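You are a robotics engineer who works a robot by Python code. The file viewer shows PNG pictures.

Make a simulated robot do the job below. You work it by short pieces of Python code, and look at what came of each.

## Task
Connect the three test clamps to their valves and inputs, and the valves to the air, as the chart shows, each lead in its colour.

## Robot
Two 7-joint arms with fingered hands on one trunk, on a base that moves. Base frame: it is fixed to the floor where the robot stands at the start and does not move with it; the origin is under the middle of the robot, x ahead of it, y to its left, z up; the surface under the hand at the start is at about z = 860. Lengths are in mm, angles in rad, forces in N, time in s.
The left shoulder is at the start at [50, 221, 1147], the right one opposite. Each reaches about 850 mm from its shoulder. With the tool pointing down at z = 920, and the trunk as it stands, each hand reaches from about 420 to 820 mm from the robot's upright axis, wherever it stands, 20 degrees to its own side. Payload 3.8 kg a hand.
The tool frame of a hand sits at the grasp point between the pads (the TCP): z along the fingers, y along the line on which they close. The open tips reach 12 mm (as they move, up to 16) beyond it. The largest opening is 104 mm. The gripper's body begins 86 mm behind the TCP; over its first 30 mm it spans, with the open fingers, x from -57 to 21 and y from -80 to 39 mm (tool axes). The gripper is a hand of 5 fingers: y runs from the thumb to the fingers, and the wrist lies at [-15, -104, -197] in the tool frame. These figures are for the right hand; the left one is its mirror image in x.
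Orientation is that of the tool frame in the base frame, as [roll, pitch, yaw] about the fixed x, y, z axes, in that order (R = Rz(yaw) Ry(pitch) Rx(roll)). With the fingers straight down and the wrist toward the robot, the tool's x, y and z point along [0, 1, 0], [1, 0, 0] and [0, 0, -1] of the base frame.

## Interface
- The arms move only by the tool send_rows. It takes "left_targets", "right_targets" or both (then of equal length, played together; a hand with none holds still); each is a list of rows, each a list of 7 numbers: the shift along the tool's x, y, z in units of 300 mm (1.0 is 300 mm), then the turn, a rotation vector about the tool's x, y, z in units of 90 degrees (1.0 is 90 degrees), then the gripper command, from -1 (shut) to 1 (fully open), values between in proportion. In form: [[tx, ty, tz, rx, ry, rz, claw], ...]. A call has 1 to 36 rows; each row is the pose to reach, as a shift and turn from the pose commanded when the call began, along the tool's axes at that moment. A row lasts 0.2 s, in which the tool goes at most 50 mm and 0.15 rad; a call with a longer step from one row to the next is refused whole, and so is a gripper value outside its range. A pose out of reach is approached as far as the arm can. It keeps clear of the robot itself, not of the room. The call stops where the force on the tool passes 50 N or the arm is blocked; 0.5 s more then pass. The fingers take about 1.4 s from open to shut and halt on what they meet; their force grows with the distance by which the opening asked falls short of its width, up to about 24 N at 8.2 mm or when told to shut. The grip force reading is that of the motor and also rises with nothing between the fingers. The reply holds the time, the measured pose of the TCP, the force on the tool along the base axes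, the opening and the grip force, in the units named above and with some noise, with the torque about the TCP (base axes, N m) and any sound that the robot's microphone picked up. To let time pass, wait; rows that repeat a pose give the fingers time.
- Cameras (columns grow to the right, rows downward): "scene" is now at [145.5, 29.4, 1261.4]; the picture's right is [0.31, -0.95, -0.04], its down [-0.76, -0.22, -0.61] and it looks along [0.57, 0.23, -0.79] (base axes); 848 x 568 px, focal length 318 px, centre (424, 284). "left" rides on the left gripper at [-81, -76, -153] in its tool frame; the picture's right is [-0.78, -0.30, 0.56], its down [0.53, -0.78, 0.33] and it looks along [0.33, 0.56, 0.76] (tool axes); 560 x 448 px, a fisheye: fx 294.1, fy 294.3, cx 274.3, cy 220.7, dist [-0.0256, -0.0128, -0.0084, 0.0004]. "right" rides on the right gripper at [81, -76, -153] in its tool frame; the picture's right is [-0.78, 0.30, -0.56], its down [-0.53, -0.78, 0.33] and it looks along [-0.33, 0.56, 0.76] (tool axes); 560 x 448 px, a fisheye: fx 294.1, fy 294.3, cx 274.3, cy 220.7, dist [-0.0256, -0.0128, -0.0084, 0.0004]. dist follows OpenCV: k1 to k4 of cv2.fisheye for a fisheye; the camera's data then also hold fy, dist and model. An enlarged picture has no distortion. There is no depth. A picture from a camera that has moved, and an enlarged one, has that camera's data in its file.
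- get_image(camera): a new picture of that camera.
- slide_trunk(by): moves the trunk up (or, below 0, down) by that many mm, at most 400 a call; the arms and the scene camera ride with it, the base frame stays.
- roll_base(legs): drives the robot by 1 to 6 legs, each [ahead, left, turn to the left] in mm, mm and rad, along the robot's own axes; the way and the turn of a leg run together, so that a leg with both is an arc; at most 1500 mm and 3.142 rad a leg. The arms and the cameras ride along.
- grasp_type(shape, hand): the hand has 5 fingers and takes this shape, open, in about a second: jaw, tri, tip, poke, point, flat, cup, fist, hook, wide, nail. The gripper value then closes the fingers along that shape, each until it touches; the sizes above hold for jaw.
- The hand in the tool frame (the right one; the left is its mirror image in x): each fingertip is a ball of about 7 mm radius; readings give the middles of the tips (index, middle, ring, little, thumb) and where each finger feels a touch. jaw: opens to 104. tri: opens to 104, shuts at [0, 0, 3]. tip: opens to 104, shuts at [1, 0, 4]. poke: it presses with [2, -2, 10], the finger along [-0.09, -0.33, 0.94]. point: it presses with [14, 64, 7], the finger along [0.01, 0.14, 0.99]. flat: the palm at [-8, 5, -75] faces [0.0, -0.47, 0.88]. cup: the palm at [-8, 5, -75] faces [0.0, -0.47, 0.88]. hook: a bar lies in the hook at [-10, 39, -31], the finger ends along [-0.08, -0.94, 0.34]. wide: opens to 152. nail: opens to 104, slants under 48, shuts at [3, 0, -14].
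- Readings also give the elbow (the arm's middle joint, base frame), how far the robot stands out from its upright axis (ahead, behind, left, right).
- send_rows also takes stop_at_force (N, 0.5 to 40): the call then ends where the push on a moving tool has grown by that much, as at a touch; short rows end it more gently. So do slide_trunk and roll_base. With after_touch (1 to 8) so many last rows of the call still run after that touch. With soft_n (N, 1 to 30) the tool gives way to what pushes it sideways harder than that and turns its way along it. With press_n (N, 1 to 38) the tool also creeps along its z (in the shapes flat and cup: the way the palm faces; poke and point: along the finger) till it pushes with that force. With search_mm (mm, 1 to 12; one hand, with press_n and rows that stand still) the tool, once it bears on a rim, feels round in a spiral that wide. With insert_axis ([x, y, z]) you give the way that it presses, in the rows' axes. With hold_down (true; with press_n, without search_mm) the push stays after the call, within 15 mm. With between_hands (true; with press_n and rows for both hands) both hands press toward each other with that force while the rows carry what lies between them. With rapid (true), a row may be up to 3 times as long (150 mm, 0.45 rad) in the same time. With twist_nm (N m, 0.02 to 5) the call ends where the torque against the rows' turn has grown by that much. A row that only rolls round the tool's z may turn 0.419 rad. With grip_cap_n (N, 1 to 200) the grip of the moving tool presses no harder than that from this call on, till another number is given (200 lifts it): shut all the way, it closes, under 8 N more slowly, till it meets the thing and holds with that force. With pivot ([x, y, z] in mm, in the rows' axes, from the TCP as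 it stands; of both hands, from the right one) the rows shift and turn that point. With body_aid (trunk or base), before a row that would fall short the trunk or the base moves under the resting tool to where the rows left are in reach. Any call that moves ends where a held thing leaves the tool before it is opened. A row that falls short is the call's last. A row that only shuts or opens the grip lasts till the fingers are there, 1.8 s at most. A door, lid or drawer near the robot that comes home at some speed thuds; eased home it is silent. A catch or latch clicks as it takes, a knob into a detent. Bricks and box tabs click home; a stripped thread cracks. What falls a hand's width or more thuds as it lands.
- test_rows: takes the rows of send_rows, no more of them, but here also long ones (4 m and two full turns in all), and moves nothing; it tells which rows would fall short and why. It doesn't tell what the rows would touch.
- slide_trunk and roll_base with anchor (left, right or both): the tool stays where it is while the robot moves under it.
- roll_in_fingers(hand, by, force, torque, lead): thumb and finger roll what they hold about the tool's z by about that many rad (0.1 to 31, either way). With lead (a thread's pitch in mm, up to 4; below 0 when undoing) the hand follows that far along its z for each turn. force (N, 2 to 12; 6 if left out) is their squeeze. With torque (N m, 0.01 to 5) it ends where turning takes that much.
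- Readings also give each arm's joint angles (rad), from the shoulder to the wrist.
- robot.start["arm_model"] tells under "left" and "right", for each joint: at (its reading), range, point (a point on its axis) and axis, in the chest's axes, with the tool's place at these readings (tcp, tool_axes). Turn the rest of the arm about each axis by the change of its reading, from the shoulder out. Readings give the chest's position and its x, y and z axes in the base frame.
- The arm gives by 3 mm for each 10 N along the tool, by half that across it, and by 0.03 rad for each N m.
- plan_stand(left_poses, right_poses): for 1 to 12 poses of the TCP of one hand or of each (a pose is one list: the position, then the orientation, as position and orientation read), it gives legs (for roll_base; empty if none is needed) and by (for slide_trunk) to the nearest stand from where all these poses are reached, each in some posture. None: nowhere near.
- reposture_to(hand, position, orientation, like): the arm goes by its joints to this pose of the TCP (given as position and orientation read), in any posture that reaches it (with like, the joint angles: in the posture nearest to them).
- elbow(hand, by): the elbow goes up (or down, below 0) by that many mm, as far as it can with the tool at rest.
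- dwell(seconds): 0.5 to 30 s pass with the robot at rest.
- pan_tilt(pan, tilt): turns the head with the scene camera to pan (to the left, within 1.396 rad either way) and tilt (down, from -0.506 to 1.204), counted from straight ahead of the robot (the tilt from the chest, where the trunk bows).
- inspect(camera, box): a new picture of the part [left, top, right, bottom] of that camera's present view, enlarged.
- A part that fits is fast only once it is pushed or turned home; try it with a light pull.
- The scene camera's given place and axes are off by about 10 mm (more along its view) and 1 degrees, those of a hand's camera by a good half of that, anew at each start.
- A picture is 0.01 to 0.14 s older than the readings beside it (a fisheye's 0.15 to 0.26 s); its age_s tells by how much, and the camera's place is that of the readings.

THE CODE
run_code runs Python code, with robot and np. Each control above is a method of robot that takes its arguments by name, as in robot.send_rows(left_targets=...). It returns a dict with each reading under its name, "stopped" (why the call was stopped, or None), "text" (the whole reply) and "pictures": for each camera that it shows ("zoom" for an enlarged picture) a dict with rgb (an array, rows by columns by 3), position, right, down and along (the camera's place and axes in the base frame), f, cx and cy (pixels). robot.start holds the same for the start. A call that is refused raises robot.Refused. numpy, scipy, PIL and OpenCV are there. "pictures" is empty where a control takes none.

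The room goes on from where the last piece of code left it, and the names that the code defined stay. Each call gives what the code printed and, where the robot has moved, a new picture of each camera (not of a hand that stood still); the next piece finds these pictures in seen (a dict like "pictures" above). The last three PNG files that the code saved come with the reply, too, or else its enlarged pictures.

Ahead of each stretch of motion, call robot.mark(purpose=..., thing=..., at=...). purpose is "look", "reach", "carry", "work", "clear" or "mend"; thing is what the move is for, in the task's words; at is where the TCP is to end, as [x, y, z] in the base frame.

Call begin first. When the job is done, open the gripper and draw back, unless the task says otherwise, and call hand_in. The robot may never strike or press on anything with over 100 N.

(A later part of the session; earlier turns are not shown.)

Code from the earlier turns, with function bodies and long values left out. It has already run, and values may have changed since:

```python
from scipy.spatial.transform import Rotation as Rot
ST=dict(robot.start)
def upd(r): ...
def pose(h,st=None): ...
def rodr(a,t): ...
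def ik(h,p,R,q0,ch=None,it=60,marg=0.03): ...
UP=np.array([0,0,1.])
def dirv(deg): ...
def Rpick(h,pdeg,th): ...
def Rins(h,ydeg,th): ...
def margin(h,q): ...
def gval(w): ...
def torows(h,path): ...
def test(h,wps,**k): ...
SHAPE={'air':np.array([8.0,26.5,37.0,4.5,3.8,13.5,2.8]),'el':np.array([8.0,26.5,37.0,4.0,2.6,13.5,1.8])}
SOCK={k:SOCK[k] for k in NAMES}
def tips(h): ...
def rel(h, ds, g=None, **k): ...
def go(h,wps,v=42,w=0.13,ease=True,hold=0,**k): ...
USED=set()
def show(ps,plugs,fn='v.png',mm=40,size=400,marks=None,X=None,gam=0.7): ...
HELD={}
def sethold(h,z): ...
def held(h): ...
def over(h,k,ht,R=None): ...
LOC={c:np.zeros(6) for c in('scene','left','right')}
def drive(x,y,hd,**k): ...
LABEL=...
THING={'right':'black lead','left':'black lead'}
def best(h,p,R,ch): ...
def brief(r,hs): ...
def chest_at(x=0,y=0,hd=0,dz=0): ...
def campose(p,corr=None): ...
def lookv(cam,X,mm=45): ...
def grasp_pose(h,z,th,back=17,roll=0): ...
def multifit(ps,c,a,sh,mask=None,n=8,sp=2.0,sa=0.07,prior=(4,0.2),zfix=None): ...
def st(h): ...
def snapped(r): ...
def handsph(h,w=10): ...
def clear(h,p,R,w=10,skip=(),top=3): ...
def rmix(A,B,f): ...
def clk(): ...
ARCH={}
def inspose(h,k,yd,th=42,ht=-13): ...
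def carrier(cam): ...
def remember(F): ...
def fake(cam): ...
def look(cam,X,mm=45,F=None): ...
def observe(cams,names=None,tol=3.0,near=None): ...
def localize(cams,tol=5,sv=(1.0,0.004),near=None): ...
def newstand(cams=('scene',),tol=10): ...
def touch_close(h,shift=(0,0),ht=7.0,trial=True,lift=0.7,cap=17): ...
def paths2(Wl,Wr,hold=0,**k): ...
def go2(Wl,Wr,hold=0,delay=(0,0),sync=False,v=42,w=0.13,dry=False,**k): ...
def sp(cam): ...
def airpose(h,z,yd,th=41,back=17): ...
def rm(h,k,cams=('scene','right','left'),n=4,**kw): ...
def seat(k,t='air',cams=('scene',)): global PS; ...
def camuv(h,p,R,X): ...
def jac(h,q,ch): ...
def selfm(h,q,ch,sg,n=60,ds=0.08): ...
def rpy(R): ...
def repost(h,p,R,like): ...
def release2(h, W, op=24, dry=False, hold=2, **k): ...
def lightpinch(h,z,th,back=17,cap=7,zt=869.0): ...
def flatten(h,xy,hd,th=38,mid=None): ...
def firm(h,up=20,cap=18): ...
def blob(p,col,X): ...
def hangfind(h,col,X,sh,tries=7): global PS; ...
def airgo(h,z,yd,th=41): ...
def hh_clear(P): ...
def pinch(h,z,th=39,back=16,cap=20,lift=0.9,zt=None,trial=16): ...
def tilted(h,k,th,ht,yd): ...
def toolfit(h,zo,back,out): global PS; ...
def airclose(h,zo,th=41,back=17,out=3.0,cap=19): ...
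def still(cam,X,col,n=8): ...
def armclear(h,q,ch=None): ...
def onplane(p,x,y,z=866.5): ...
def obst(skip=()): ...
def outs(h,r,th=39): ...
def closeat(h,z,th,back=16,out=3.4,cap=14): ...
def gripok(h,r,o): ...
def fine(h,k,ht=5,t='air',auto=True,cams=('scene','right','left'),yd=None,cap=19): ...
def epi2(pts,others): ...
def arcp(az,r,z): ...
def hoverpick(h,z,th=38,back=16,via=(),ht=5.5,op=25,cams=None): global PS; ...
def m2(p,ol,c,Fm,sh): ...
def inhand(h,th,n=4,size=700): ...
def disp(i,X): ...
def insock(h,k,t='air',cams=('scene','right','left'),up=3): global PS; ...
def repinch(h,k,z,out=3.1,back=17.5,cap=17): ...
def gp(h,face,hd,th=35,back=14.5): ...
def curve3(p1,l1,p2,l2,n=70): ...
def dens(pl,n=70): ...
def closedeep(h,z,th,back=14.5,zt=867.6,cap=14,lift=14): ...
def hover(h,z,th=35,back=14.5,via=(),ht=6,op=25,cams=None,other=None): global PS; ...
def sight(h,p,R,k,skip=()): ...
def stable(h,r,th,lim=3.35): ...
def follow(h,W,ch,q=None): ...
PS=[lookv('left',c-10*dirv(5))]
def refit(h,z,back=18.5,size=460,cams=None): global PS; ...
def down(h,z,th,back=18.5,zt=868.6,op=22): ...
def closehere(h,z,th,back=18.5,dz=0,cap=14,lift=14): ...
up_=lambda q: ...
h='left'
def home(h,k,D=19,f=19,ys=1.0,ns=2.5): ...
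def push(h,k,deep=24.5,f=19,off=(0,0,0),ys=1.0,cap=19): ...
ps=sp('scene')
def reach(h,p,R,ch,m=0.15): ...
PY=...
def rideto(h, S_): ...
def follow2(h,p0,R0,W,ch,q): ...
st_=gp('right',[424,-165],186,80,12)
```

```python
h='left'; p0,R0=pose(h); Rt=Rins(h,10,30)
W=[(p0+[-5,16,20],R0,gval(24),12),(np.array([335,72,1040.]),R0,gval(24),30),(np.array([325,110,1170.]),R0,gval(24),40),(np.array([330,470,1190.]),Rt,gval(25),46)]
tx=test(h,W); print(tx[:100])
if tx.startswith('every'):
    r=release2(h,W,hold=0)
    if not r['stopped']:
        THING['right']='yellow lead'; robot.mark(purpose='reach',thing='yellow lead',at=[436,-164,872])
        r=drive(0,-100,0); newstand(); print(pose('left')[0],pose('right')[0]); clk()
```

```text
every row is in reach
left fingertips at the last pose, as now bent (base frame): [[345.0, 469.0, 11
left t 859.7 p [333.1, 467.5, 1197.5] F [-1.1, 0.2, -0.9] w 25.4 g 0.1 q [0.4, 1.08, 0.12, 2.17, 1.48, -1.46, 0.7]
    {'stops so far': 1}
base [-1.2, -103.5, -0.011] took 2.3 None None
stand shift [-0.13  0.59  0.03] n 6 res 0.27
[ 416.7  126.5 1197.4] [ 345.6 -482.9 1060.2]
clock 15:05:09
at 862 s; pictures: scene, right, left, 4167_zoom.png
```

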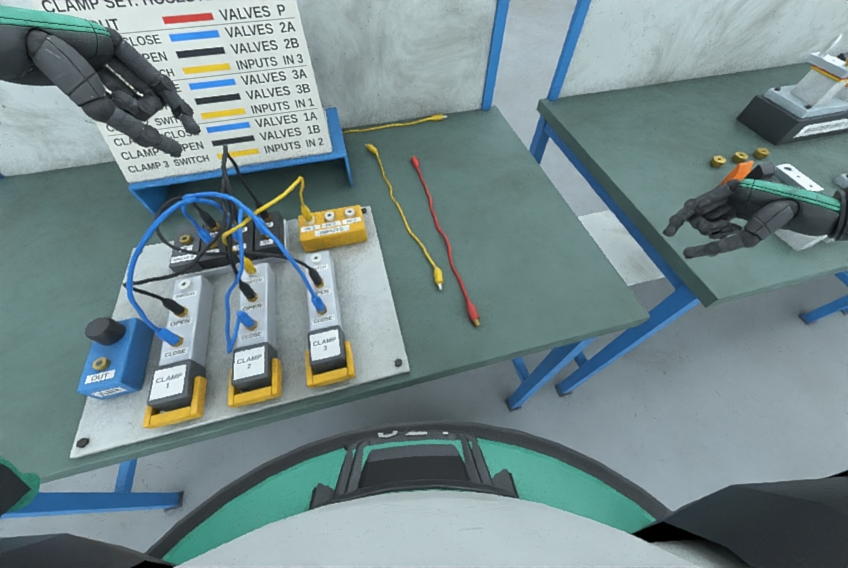

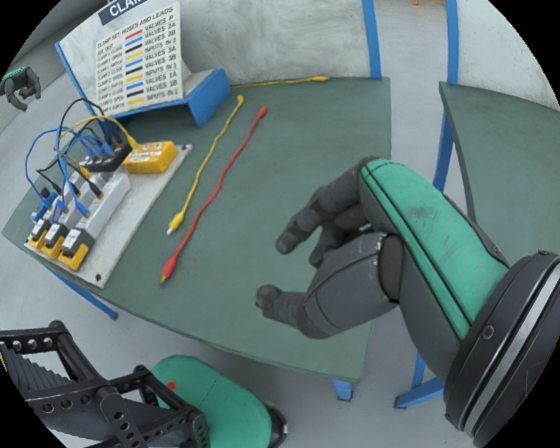

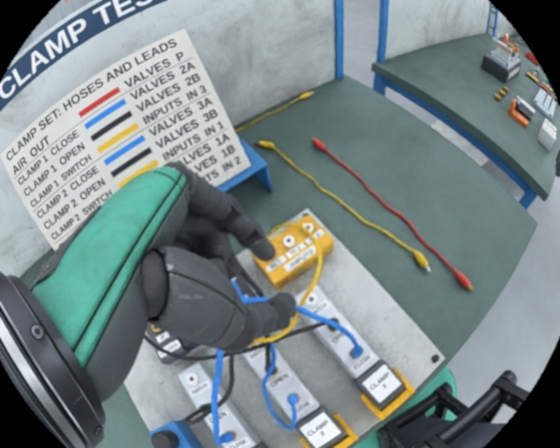

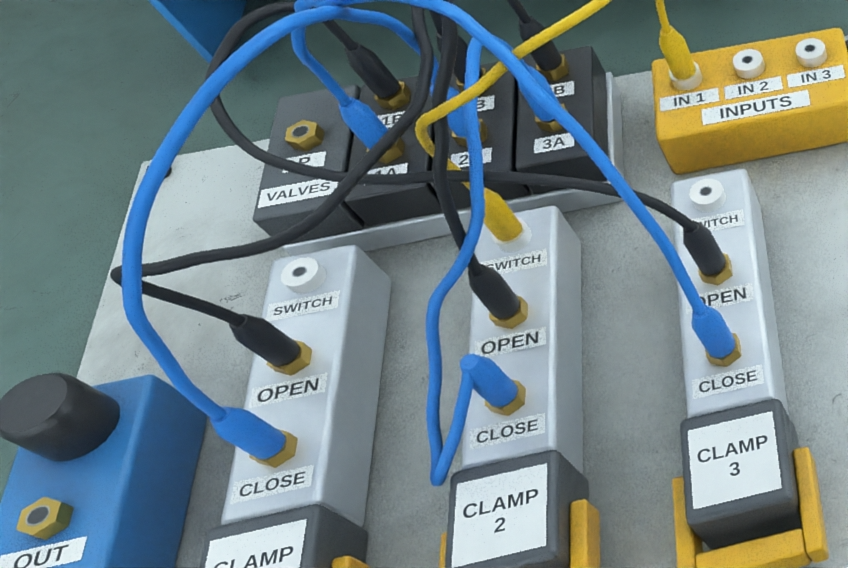

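```python
def onpl(z,p,zt=867.3):
    o,_=campose(p); c=z[0]-14*z[1]; c2=o+(c-o)*(zt-o[2])/(c[2]-o[2]); a=dirv(np.degrees(np.arctan2(z[1][1],z[1][0]))); return (c2+14*a,a,z[2])
def hdg(z): return float(np.degrees(np.arctan2(z[1][1],z[1][0])))
def tablefit(cam,face,rear,t,n=3,fn='v.png'):
    global PS
    p=sp(cam); p['vw']=LOC[cam].copy(); f1=onplane(p,*face,867.3); r1=onplane(p,*rear,867.3); a1=(f1-r1)/np.linalg.norm(f1-r1)
    PS=[lookv(cam,f1-10*a1)]; z=multifit(PS,f1,a1,SHAPE[t],n=n,zfix=867.3,prior=(6,0.25)); show(PS,[z[:3]],size=330,mm=40,fn=fn); q=z[3]; z=onpl(z,PS[0]); print('face',z[0],'deg',round(hdg(z),1),q); return z
LOC['scene']=np.zeros(6); h='right'
z=tablefit('scene',(439,283),(437,268),'el',fn='a.png')
tg,Rg,g=grasp_pose(h,z,80,12); pR,RR=pose(h); Rm=Rpick(h,-100,80)
W=[(np.array([400,-330,1030.]),Rm,gval(25),40),(tg+[0,-15,80],Rg,gval(25),30),(tg+[0,0,30],Rg,gval(25),20),(tg+[0,0,9],Rg,gval(25),8)]
print(clear(h,tg,Rg,w=25),np.round(tg+Rg@[88,-91,-162])); tx=test(h,W); print(tx[:250])
if tx.startswith('every'):
    robot.mark(purpose='reach',thing='yellow lead',at=tg.tolist())
    r=go(h,W,hold=2,grip_cap_n=200); z=refit(h,z); z=onpl(z,PS[0]); print(z[0])
clk()
```

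```text
scores [(149, 0.0), (148, 0.1), (120, 2.9)]
face [ 423.62 -164.05  867.3 ] deg -177.5 [(159, 0.01)]
{'nutIN3': ('c', 109), 'O3-1B': ('w', 123), 'O3': ('w', 125)} [ 546.  -68. 1015.]
every row is in reach
right fingertips at the last pose, as now bent (base frame): [[435.0, -184.0, 875.0], [434.0, -161.0, 927.0], [420.0, -159.0, 937.0], [410.0, -159.0, 945.0], [434.0, -145.0, 877.0]]
right t 867.6 p [435.9, -164.5, 879.2] F [-0.4, 0.5, 0.3] w 26.7 g 0.2 q [1.35, 0.08, -1.86, 1.17, 1.29, -1.84, 2.61]
    {'stops so far': 1}
  err [ 0.24 -0.98 -0.85] [ 0.25  0.27 -0.11]
scores [(99, 0.0), (99, 0.0), (99, 0.0), (89, 1.3), (86, 2.2)]
face [ 423.11 -165.75  864.42] deg -178.0 [(132, 0.05)] tips [ 435.84 -164.48  875.2 ] back 12.6 left 0.8
[ 425.22 -163.97  867.3 ]
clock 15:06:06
at 868 s; pictures: scene, right, a.png, v.png
```

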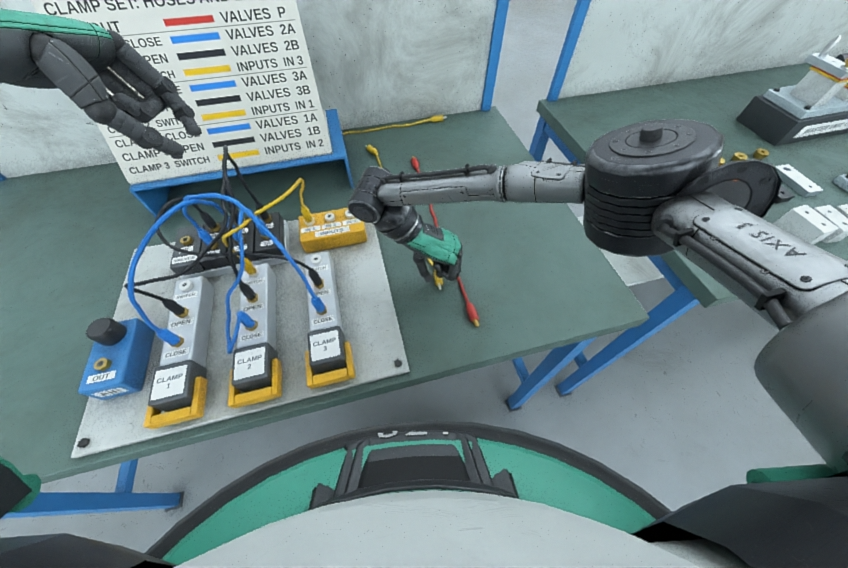

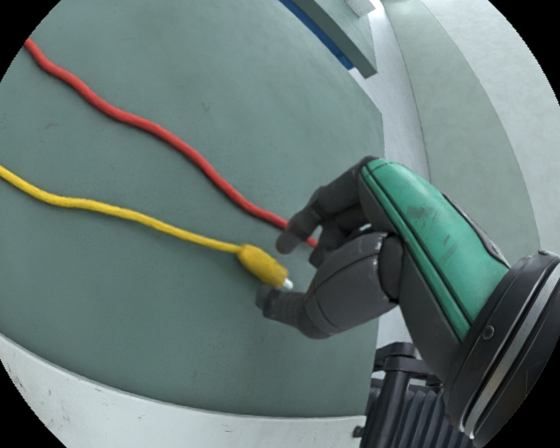

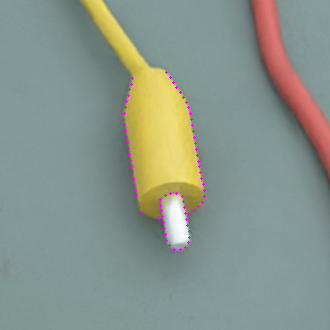

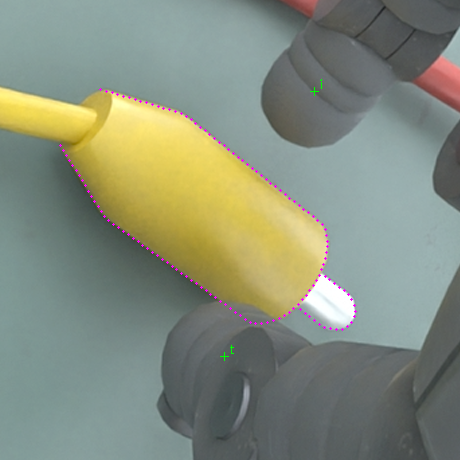

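```python
def turnflat(h,Wd,w=0.13):
    p,R=pose(h); t=tips(h).mean(0); tl=R.T@(t-p)
    W=[(np.array([x,y,t[2]+dz])-Rpick(h,a,b)@tl,Rpick(h,a,b),-1,v_) for x,y,dz,a,b,v_ in Wd]; tx=test(h,W,w=w)
    if not tx.startswith('every'): print(tx[:300]); return
    robot.mark(purpose='carry',thing=THING[h],at=W[-1][0].tolist())
    r=go(h,W,w=w,hold=1); st(h); o=outs(h,r,Wd[-1][4]); print('  tips',tips(h).mean(0)); return r
def reopen(h,z,sh,fw=0,dz=-0.8,back=16):
    a=pose(h)[1][:,2]*[1,1,0]; a/=np.linalg.norm(a); c=np.r_[tips(h).mean(0)[:2],867.3]+back*a; d=fw*a+[0,0,dz]
    r=rel(h,[[0,0,0],d*0.5,d,d],g=gval(22),grip_cap_n=200); st(h); return refit(h,(c,a,sh))
z=(np.array([424.3,-164.2,867.3]),dirv(182),SHAPE['el'])
r=lightpinch(h,z,80,back=12,cap=5,zt=869.6); o=outs(h,r,80)
if o and min(o)>0:
    r=turnflat(h,[(438,-170,11,184,80,9),(456,-240,11,196,80,28),(470,-268,0.8,210,80,14),(505,-312,0.8,270,78,14),(530,-332,0.6,308,58,12),(535,-336,-0.4,315,35.5,12)])
    if r and not r['stopped']: z=reopen(h,z,SHAPE['el'])
clk()
```

```text
right t 869.9 p [435.7, -164.4, 873.0] F [0.3, -0.4, 1.9] w 24.7 g 0.0 q [1.33, 0.06, -1.86, 1.14, 1.28, -1.83, 2.62]
   STOPPED: stopped in row 6 (right hand): the force on the tool changed by as much as was asked; the commanded pose now lies on the row's line, as far along as the tool got {'right_touch': [None, None, None, None, [4.0, -22.8, 12.3]], 'stops so far': 1}
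  tips [ 435.67 -164.42  869.  ] aim [ 436.29 -163.78  867.3 ]
right t 871.8 p [435.8, -163.8, 872.6] F [0.2, 0.4, 1.2] w 10.4 g 4.9 q [1.33, 0.06, -1.86, 1.15, 1.28, -1.84, 2.62]
    {'right_touch': [[0.7, 8.2, 6.0], None, None, None, [0.2, -8.4, 4.1]], 'stops so far': 1}
  tips [0.8, 12.1, 4.2] [-0.4, -14.3, 2.7]
  touch out [6.0, 4.1] g 4.9
right t 877.2 p [533.9, -334.3, 870.8] F [-0.9, -0.4, 2.8] w 6.8 g 4.7 q [1.37, 0.78, -2.17, 1.76, -0.2, -0.99, 0.96]
    {'right_touch': [[0.7, 7.8, 3.8], None, None, None, [0.0, -7.8, 3.7]], 'stops so far': 1}
  err [ 0.03 -0.98 -0.12] [0.17 0.   0.16]
  tips [0.4, 10.0, 4.5] [-1.2, -11.1, 3.5]
  touch out [2.8, 2.1] g 4.7
  tips [ 535.99 -337.14  868.79]
right t 879.3 p [535.1, -333.4, 870.2] F [0.5, 0.4, 0.6] w 21.9 g 0.0 q [1.37, 0.77, -2.17, 1.75, -0.2, -0.99, 0.96]
    {'right_touch': [None, None, None, None, [3.3, -21.3, 12.3]], 'stops so far': 1}
  tips [-0.1, 18.9, 3.8] [-0.1, -18.8, 3.0]
scores [(54, 0.0), (48, 1.2), (45, 5.1), (34, 6.8), (34, 7.1)]
face [ 541.72 -350.07  867.14] deg -70.8 [(89, 0.03)] tips [ 537.14 -335.35  868.3 ] back 15.4 left -0.5
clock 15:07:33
at 879 s; pictures: scene, right, v.png
```

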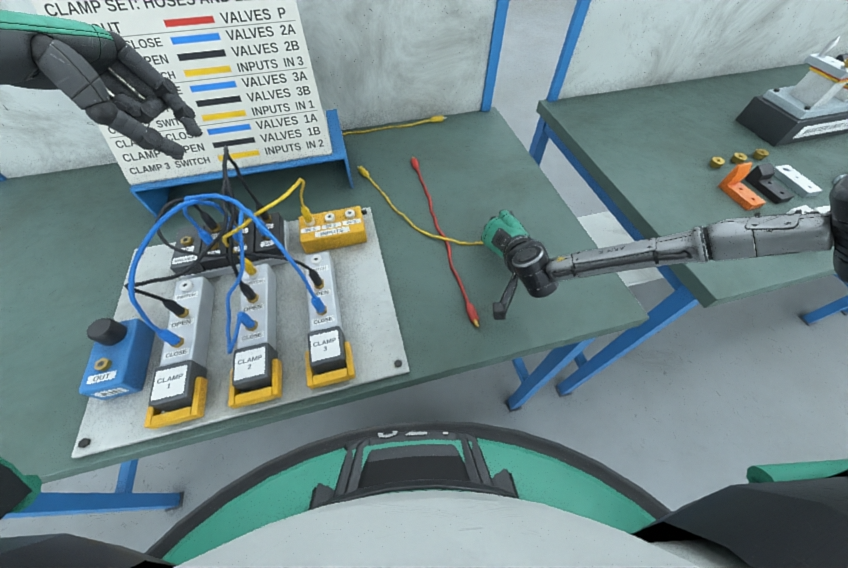

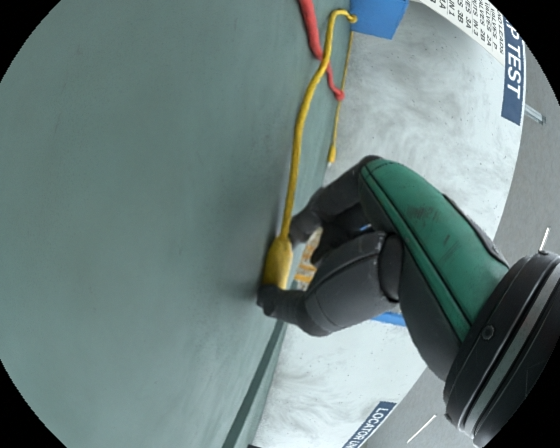

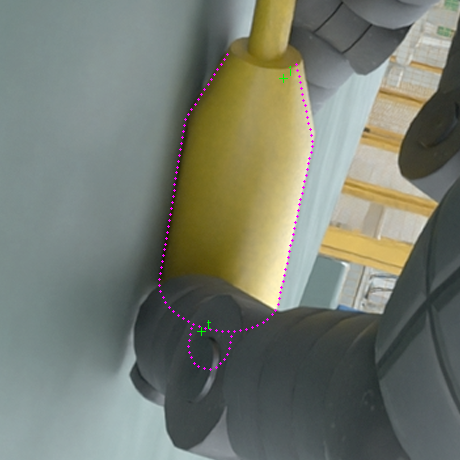

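```python
z=down(h,(z[0],dirv(-73),z[2]),37.5,back=17,zt=868.0); clk()
```

```text
right t 882.2 p [535.0, -331.8, 870.2] F [0.9, -0.2, 0.6] w 20.4 g 0.0 q [1.28, 0.55, -2.0, 1.57, 0.16, -1.38, 0.98]
    {'right_touch': [None, None, None, None, [3.2, -22.0, 12.1]], 'stops so far': 1}
scores [(61, 0.0), (61, 0.2), (61, 0.1), (61, 0.1), (36, 2.1)]
face [ 539.79 -351.66  867.11] deg -78.9 [(84, 0.04)] tips [ 535.2  -334.53  868.09] back 17.7 left 1.2
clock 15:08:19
at 882 s; pictures: scene, right, v.png
```

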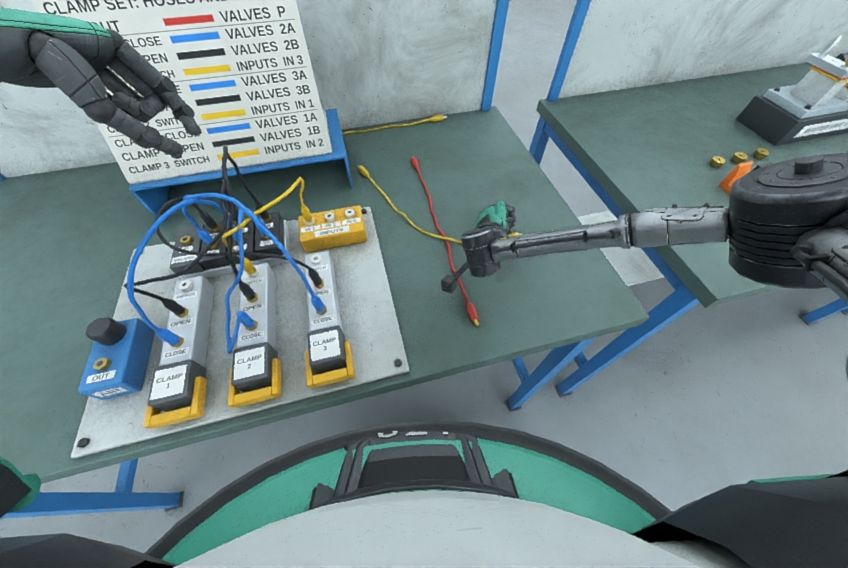

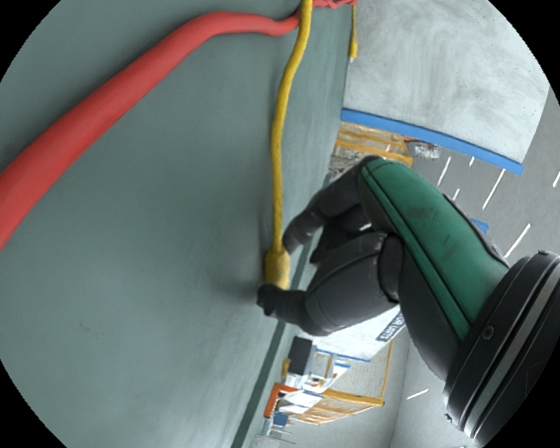

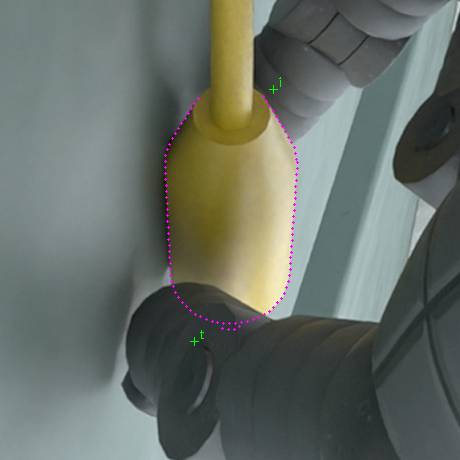

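```python
ARCH['C3-1A']=dens(np.array([[356,46,955],[362,55,1030],[390,95,1095],[430,150,1115],[480,215,1090],[508,258,1020],[513,268,961.]]),21)
for yd in (-10,10,25,40,55): print(yd,clear(h,*inspose(h,'S3',yd,40),skip=('S3',),top=4))
cand=[]
for x in (380,460,540,620):
    for y in (120,200,280):
        for yd in (-20,10):
            p_=np.array([x,y,1190.]); R_=Rins('left',yd,35); s=sight('left',p_,R_,'S3'); cand.append((s[0][0],x,y,yd,s[1],s[2],s[3].tolist()))
print(sorted(cand)[::-1][:5], sight('left',*pose('left'),'S3'))
r,o=closehere(h,z,37.5,back=17,dz=0.2)
if o: LOC[h]=np.zeros(6); z=inhand(h,37.5,size=420)
clk()
```

```text
-10 {'O3-1B': ('t', -5), 'O3': ('t', -5), 'nutO3': ('t', 24), 'C3-1A': ('c', 35)}
10 {'O3': ('t', 8), 'O3-1B': ('t', 9), 'nutO3': ('t', 26), 'C3': ('t', 51)}
25 {'O3': ('t', 16), 'O3-1B': ('t', 19), 'nutO3': ('t', 30), 'S2-IN1': ('i', 49)}
40 {'O3': ('t', 23), 'O3-1B': ('t', 26), 'nutO3': ('t', 34), 'S2-IN1': ('i', 44)}
55 {'O3': ('t', 30), 'S2-IN1': ('p', 31), 'O3-1B': ('t', 34), 'nutO3': ('t', 36)}
[(47, 540, 120, 10, 434, 35, [461.0, 128.0, 1362.0]), (42, 460, 120, -20, 446, 21, [396.0, 166.0, 1362.0]), (41, 460, 120, 10, 442, 25, [381.0, 128.0, 1362.0]), (26, 540, 120, -20, 441, 31, [476.0, 166.0, 1362.0]), (20, 620, 280, -20, 510, 39, [556.0, 326.0, 1362.0])] ((30, 'C3-1A'), 462, 17, array([ 344.,  137., 1372.]))
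right t 883.3 p [536.5, -331.3, 870.2] F [0.3, 0.7, 0.5] w 8.6 g 8.0 q [1.29, 0.55, -2.0, 1.57, 0.16, -1.38, 0.98]
    {'right_touch': [[1.4, 7.7, 5.6], None, None, None, [0.0, -9.7, 3.8]], 'stops so far': 1}
  tips [0.6, 10.9, 4.8] [-0.5, -15.0, 3.2]
  touch out [4.5, 2.3] g 8.0
  tips [ 535.45 -334.91  867.73]
right t 884.5 p [534.9, -331.1, 883.4] F [-0.7, 0.8, -0.3] w 11.8 g 5.6 q [1.3, 0.57, -1.99, 1.61, 0.18, -1.4, 0.96]
    {'right_touch': [[0.6, 7.2, 4.5], None, None, None, [-0.1, -8.1, 2.8]], 'stops so far': 1}
  tips [1.5, 11.3, 4.2] [-0.5, -15.0, 3.2]
  touch out [3.2, 1.6] g 5.6
scores [(50, 0.0), (49, 1.1), (49, 0.3), (47, 0.7)]
face [-9.44 -0.87 17.48] axis [-0.61 -0.06  0.79] theta 37.6 back [17.8 16. ] plug out 3.21 tips out [3.75 1.56] [(70, 0.02)]
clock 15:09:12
at 885 s; pictures: scene, right, v.png
```

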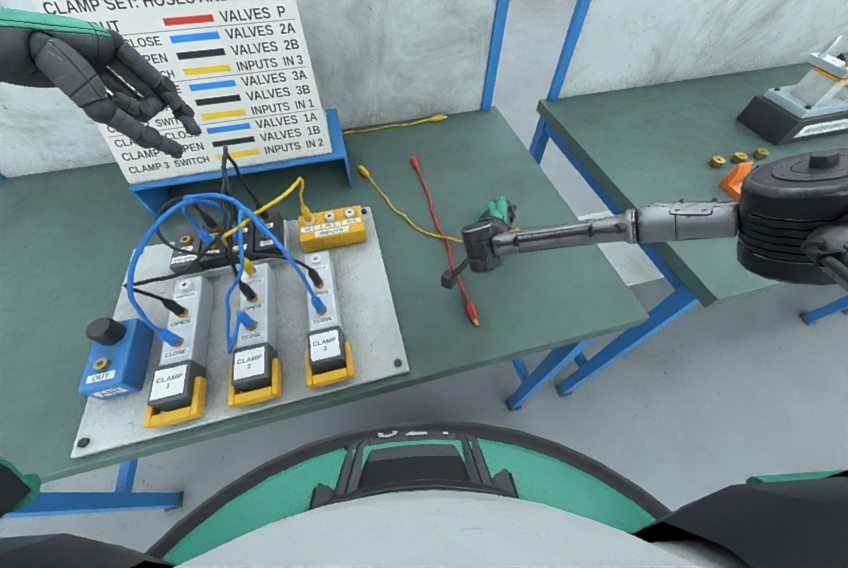

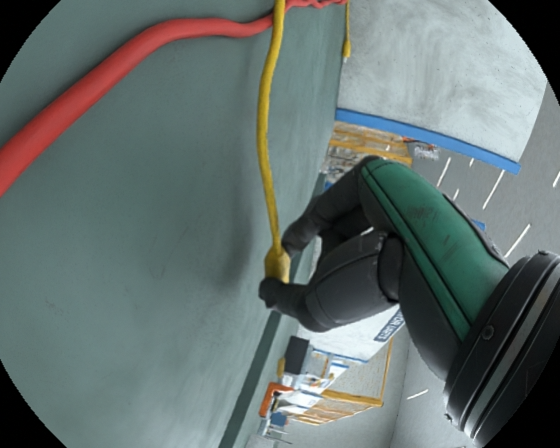

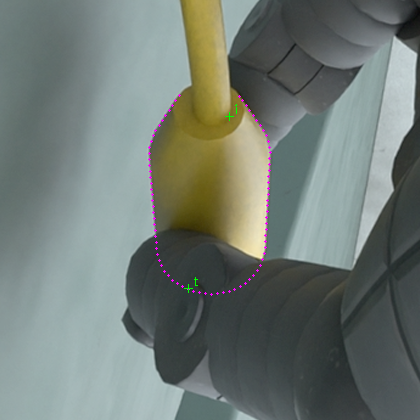

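```python
def carry(h,k,yd,first,via,ht=14,cams=('scene','right','left'),other=None,z=None,nm=2.0):
    if z is not None: sethold(h,(z[0]-nm*z[1],z[1],z[2]))
    th=np.degrees(np.arcsin(abs(HELD[h][1][0]))); p0,R0=pose(h); hp,hR=over(h,k,ht,Rins(h,yd,th))
    W0=[(p0+np.array(first)*0.3,R0,-1,12),(p0+first,rmix(R0,hR,0.15),-1,20)] if first is not None else []
    W=[(np.array(v[:3],float),rmix(R0,hR,v[3]),-1,38) for v in via]+[(hp+[0,0,28],hR,-1,20),(hp,hR,-1,8)]
    tx=test(h,W0+W)
    if not tx.startswith('every'): print(tx[:300]); return
    robot.mark(purpose='carry',thing=THING[h]+' to '+LABEL[k],at=hp.tolist())
    if W0:
        r=go(h,W0,w=0.1); st(h)
        if not stable(h,r,th): print('UNSTABLE'); return
    r=go2(*((W,other) if h=='left' else (other,W)),hold=1) if other else go(h,W,hold=1); st(h); outs(h,r,th)
    if not r['stopped']: return rm(h,k,cams=cams)
z=carry('right','S3',35,np.array([-10,40,42.]),[(490,-130,1005,0.75),(470,25,1015,1.0)],z=z); clk()
```

```text
right t 886.0 p [524.6, -291.4, 924.8] F [-1.0, 0.9, 0.4] w 11.8 g 6.2 q [1.38, 0.67, -1.87, 1.79, 0.37, -1.31, 0.9]
    {'right_touch': [[0.5, 7.3, 3.6], None, None, None, [-0.2, -8.9, 3.2]], 'stops so far': 1}
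  err [-0.3 -0.3 -0.6] [-0.21 -0.15  0.21]
  tips [1.5, 11.3, 4.2] [-0.5, -15.0, 3.2]
  touch out [2.6, 1.8] g 6.2
right t 890.3 p [465.0, 63.6, 963.3] F [0.9, -0.2, -0.2] w 10.3 g 5.8 q [1.16, 0.29, -1.5, 1.39, 1.44, -0.53, 0.53]
    {'right_touch': [[1.3, 7.8, 3.7], None, None, None, [-0.1, -9.0, 2.5]], 'stops so far': 1}
  err [-1.1  -0.55  0.61] [-0.03  0.01 -0.24]
  tips [1.1, 11.7, 3.5] [0.5, -13.8, 2.8]
  touch out [3.3, 1.4] g 5.8
scene n=4 was 0.50 now 0.04/0.07 ; right n=0 ; left n=2 was 1.36 now 0.16/0.16
scores [(128, 0.0), (128, 0.0), (128, 0.1), (121, 0.5)]
tool face [-8.27 -2.35 15.86] axis [-0.61 -0.08  0.79] | base axis [-0.02 -0.02 -1.  ] fit [(86, 0.02), (69, 0.07), (59, 0.08)]
tip - socket [-2.66 -1.77 14.54]
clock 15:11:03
at 890 s; pictures: scene, right, v.png
```

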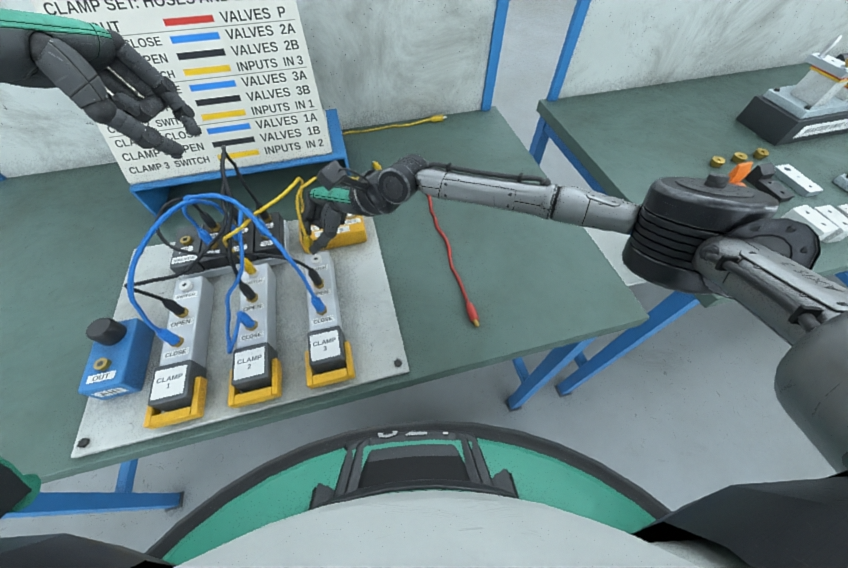

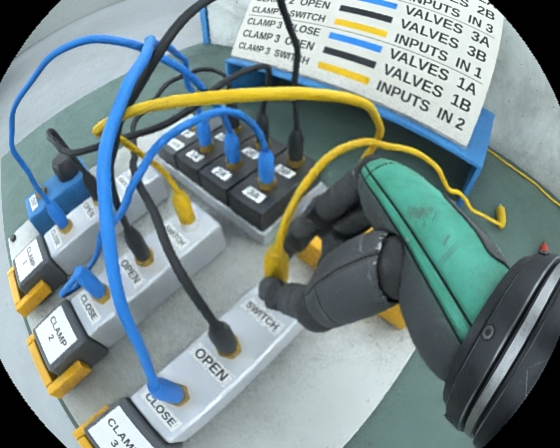

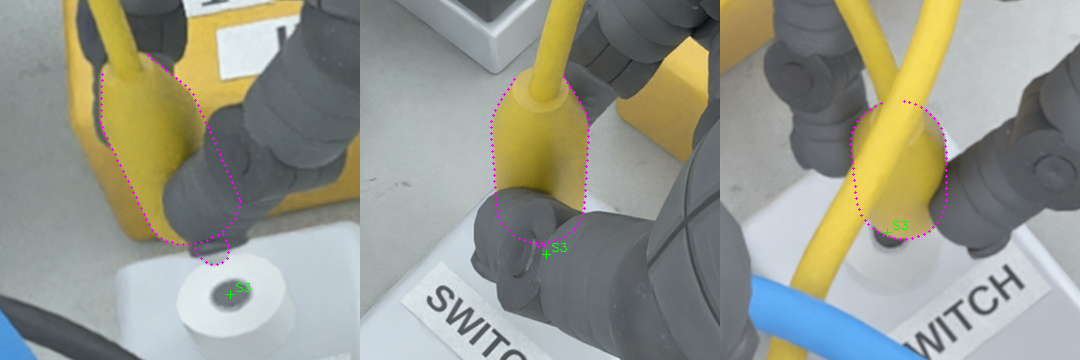

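```python
def quick(h,k,t,cams=('scene',)):
    p1,R1=over(h,k,6); robot.mark(purpose='work',thing=THING[h]+' into '+LABEL[k],at=(p1-[0,0,19]).tolist())
    r=go(h,[(p1,R1,-1,5)],w=0.07,hold=1)
    if r['stopped']: return r
    r=push(h,k); seat(k,t,cams=cams); return r
r=quick('right','S3','el',cams=('scene','left')); clk()
```

```text
right t 891.4 p [467.5, 64.4, 956.2] F [-0.5, 0.6, -0.6] w 10.4 g 6.5 q [1.13, 0.29, -1.5, 1.37, 1.44, -0.5, 0.48]
    {'right_touch': [[0.8, 6.8, 3.9], None, None, None, [-0.5, -9.1, 3.0]], 'stops so far': 1}
  err [ 0.53 -0.35  1.41] [-0.1   0.09  0.09]
right t 893.4 p [468.8, 66.0, 944.7] F [-0.1, -0.6, 2.9] w 11.6 g 10.8 q [1.11, 0.28, -1.49, 1.34, 1.46, -0.48, 0.44]
    {'right_touch': [[0.8, 6.8, 3.6], None, None, None, [0.9, -8.9, 3.0]], 'stops so far': 1}
  tip-socket by reading [ 1.73  1.48 -4.07]
right t 895.4 p [469.4, 63.5, 932.9] F [-2.2, -4.2, 14.5] w 11.3 g 13.9 q [1.07, 0.27, -1.48, 1.3, 1.5, -0.47, 0.36]
    {'right_touch': [[4.9, 6.9, 3.5], None, None, None, [3.0, -9.6, 2.9]], 'heard': 'snap', 'stops so far': 1}
  tip-socket by reading [  2.39  -0.74 -15.85] HEARD snap
  tips [4.0, 11.2, 3.9] [3.6, -14.1, 2.4]
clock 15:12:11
at 896 s; pictures: scene, right, v.png
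```

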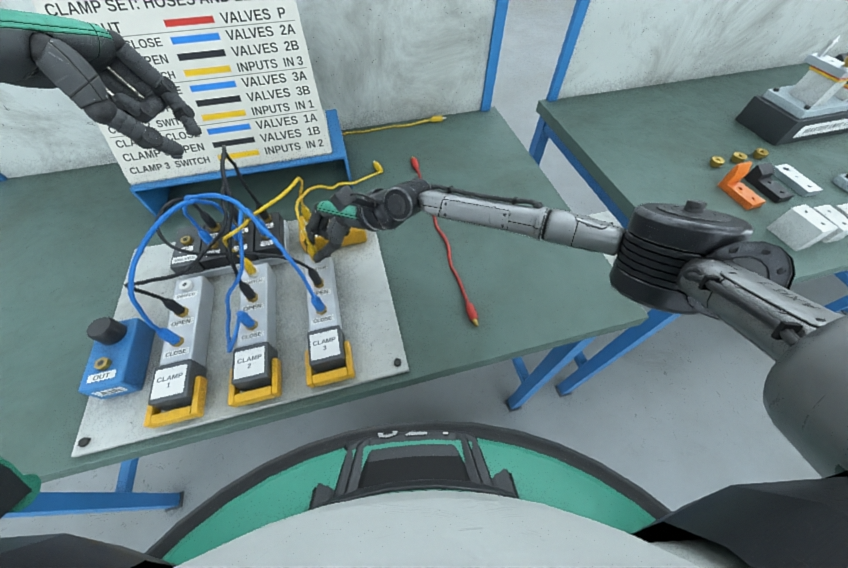

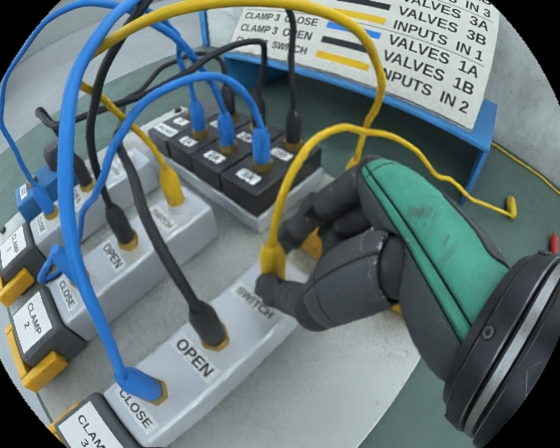

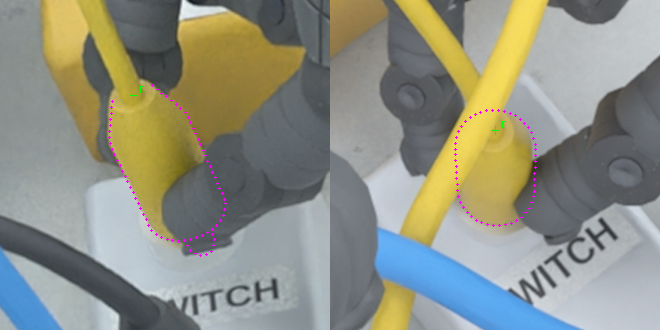

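```python
h='right'; p0,R0=pose(h); pL,RL=pose('left')
zf=(np.array([790,-50,867.3]),dirv(30),SHAPE['el'])
for S_ in [(75,-225,30,0),(70,-180,25,0),(75,-225,30,-50)]:
    ch=chest_at(*S_); print(S_,[round(best(h,*q,ch)[0],2) for q in (gp(h,[790,-50],30,75,12),gp(h,[812,-80],-22,36),inspose(h,'IN2',10,38),inspose(h,'IN3',10,38))])
Rt=Rpick(h,-5,70)
W=[(p0+[12,-22,16],R0,gval(24),12),(np.array([480,-25,1000.]),R0,gval(24),30),(np.array([560,-200,1130.]),Rt,gval(25),44)]
tx=test(h,W); print(tx[:100])
if tx.startswith('every'):
    r=release2(h,W,hold=0); clk()
```

```text
(75, -225, 30, 0) [-1, np.float64(0.88), np.float64(0.57), np.float64(0.48)]
(70, -180, 25, 0) [-1, np.float64(0.89), np.float64(0.54), np.float64(0.46)]
(75, -225, 30, -50) [np.float64(0.68), np.float64(0.9), np.float64(0.5), np.float64(0.4)]
every row is in reach
right fingertips at the last pose, as now bent (base frame): [[557.0, -188.0, 
right t 901.0 p [559.9, -200.4, 1133.8] F [-0.6, -0.1, 0.3] w 26.2 g 0.0 q [1.47, 0.73, -1.27, 1.54, 1.67, -1.1, -0.87]
    {'stops so far': 1}
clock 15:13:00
at 901 s; pictures: scene, right
```

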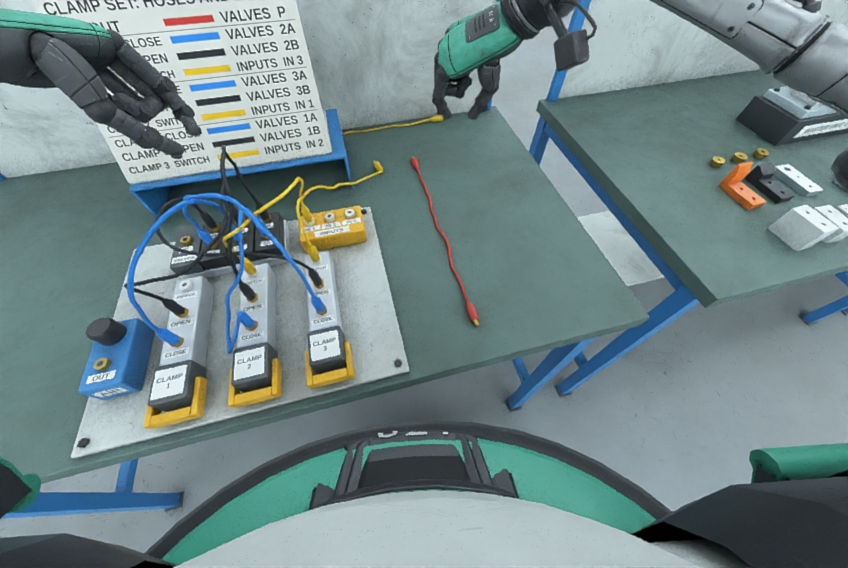

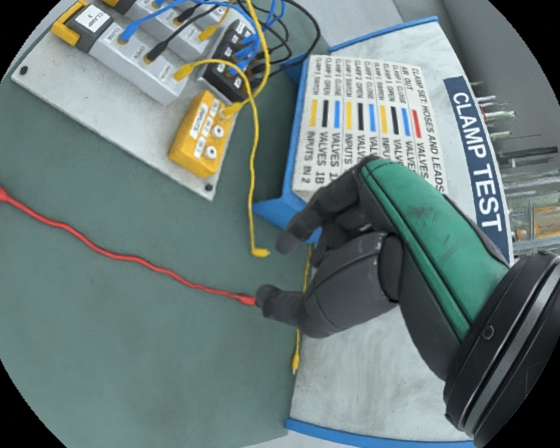

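```python
LOC['right']=np.zeros(6); zf=tablefit('right',(267,253),(252,252),'el',fn='a.png')
robot.mark(purpose='reach',thing='yellow lead',at=[float(x) for x in zf[0]-12*zf[1]])
r=drive(73,-225,30)
if not r['stopped']:
    t0=ST['time']; r=upd(robot.slide_trunk(by=-160,anchor='both')); print(r['stopped'],r['time']-t0,ST['chest position'],pose('left')[0],pose('right')[0],ST['left_elbow']); newstand()
clk()
```

```text
scores [(94, 0.0), (94, 0.0), (37, 8.2)]
face [814.22 -34.48 867.3 ] deg 25.4 [(124, 0.01)]
base [78.5, -225.8, 0.519] took 2.3 None None
None 3.0 [92.8, -213.1, 1121.1] [ 314.8  183.9 1200.1] [ 605.3  -20.3 1133.3] [16.0, 288.9, 1084.9]
stand shift [-0.41 -0.75  0.01] n 3 res 0.02
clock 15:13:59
at 906 s; pictures: scene, right, left, a.png
```

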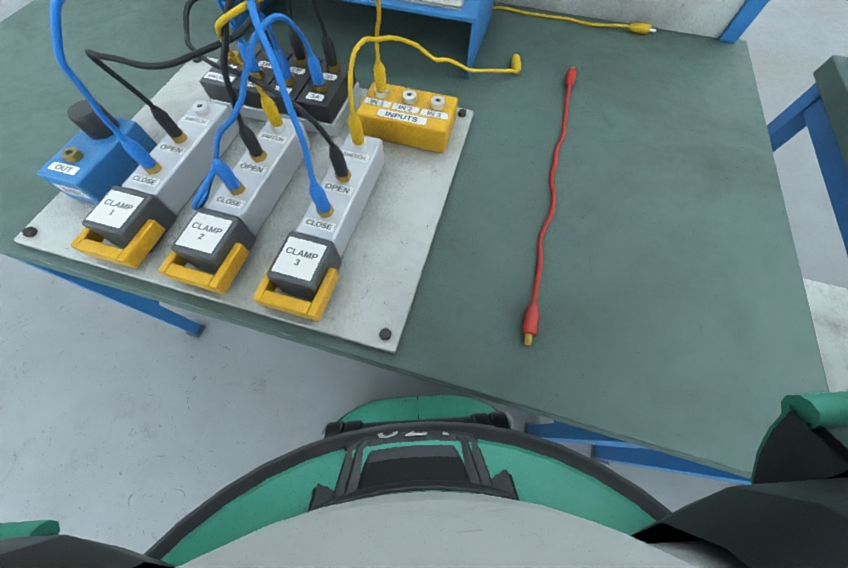

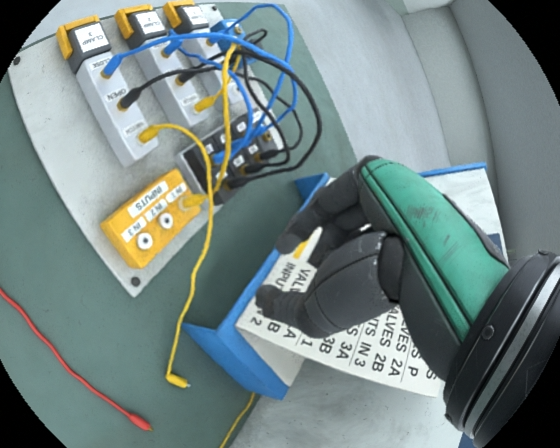

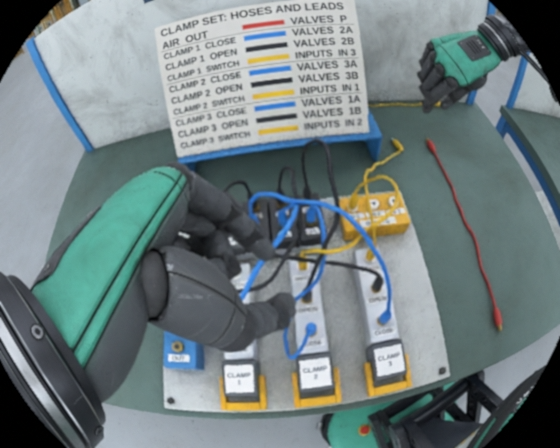

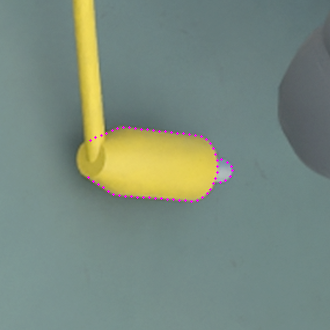

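```python
h='right'; zq=(zf[0],dirv(22),zf[2]); tg,Rg,g=grasp_pose(h,zq,76,12)
W=[(np.array([700,-75,1050.]),Rpick(h,18,72),gval(25),40),(tg+[-8,-18,75],Rg,gval(25),30),(tg+[0,-3,28],Rg,gval(25),18),(tg+[0,0,9],Rg,gval(25),8)]
tx=test(h,W); print(tx[:250])
if tx.startswith('every'):
    r=go(h,W,hold=2,grip_cap_n=200); z=refit(h,zf); z=onpl(z,PS[0]); print(z[0])
clk()
```

```text
every row is in reach
right fingertips at the last pose, as now bent (base frame): [[797.0, -21.0, 875.0], [802.0, -44.0, 927.0], [816.0, -41.0, 938.0], [825.0, -39.0, 948.0], [811.0, -57.0, 876.0]]
right t 909.9 p [802.6, -39.8, 877.8] F [0.0, 0.3, 0.8] w 26.2 g 0.0 q [1.61, 0.3, -1.12, 0.35, 1.77, -1.28, -1.58]
    {'stops so far': 1}
  err [-0.2  -0.71 -2.24] [ 0.15  0.02 -0.1 ]
scores [(97, 0.0), (16, 4.8), (16, 5.3), (-5, 6.5), (-22, 8.8)]
face [815.3  -36.65 863.46] deg 24.6 [(120, 0.05)] tips [803.36 -39.81 874.37] back 12.1 left -2.1
[813.14 -39.93 867.3 ]
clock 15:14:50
at 910 s; pictures: scene, right, v.png
```

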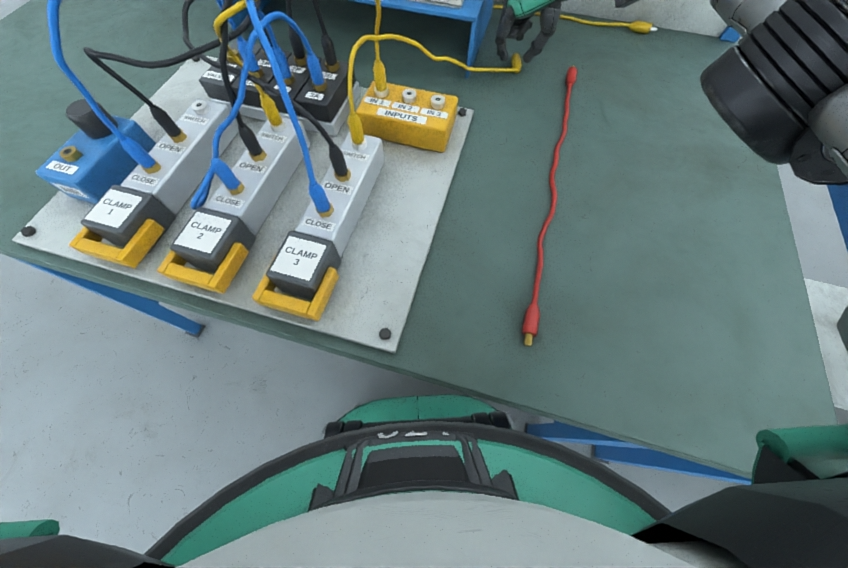

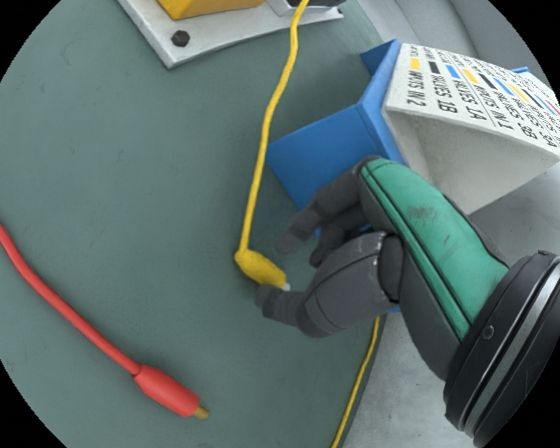

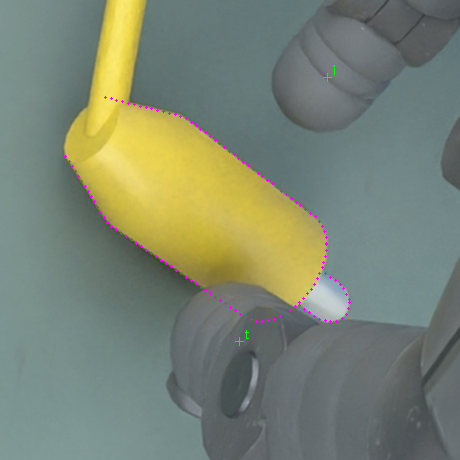

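```python
z=(np.array([814.2,-38.4,867.3]),dirv(24),SHAPE['el'])
r=lightpinch(h,z,76,back=12,cap=5,zt=869.6); o=outs(h,r,76)
if o and min(o)>0:
    r=turnflat(h,[(800,-60,0.8,-2,66,10),(797,-80,0.6,-22,50,10),(796,-85,-0.4,-28,37.5,10)])
    if r and not r['stopped']: z=reopen(h,z,SHAPE['el'],fw=-1)
clk()
```

```text
right t 911.5 p [800.6, -41.2, 872.1] F [0.3, -0.9, 1.7] w 26.2 g 0.0 q [1.63, 0.26, -1.2, 0.25, 1.86, -1.31, -1.68]
    {'right_touch': [[3.7, 21.3, 12.6], None, None, None, [3.8, -23.3, 11.9]], 'stops so far': 1}
  tips [801.36 -41.18 868.67] aim [803.24 -43.28 867.3 ]
right t 912.5 p [801.1, -42.2, 872.0] F [-1.3, 0.3, 2.6] w 11.2 g 5.0 q [1.64, 0.26, -1.2, 0.24, 1.86, -1.31, -1.68]
    {'right_touch': [[2.6, 12.9, 8.7], None, None, None, [0.7, -6.3, 4.1]], 'stops so far': 1}
  tips [0.3, 14.2, 5.4] [0.0, -14.1, 2.7]
  touch out [9.1, 4.1] g 5.0
right t 915.1 p [795.8, -82.9, 872.0] F [-0.1, 0.0, 1.1] w 10.4 g 4.7 q [1.48, 0.73, -1.51, 1.57, 0.31, -1.1, 0.3]
    {'right_touch': [[1.4, 7.9, 4.4], None, None, None, [0.7, -8.3, 2.1]], 'stops so far': 1}
  err [2.58 0.68 1.78] [-0.   -0.05  0.15]
  tips [0.6, 10.7, 4.8] [-0.5, -11.5, 2.2]
  touch out [3.8, 1.8] g 4.7
  tips [798.04 -84.54 869.83]
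right t 917.4 p [795.0, -83.7, 870.6] F [-0.7, -0.2, 0.2] w 21.3 g 0.0 q [1.48, 0.72, -1.51, 1.57, 0.3, -1.1, 0.31]
    {'right_touch': [None, None, None, None, [3.7, -21.9, 11.1]], 'stops so far': 1}
  tips [0.4, 17.7, 3.7] [0.3, -19.3, 3.0]
scores [(62, 0.0), (61, 0.1), (61, 0.0), (61, 0.1), (52, 0.8)]
face [814.65 -91.95 867.37] deg -29.6 [(85, 0.04)] tips [796.79 -85.54 868.28] back 18.7 left 3.3
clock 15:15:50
at 917 s; pictures: scene, right, v.png
```

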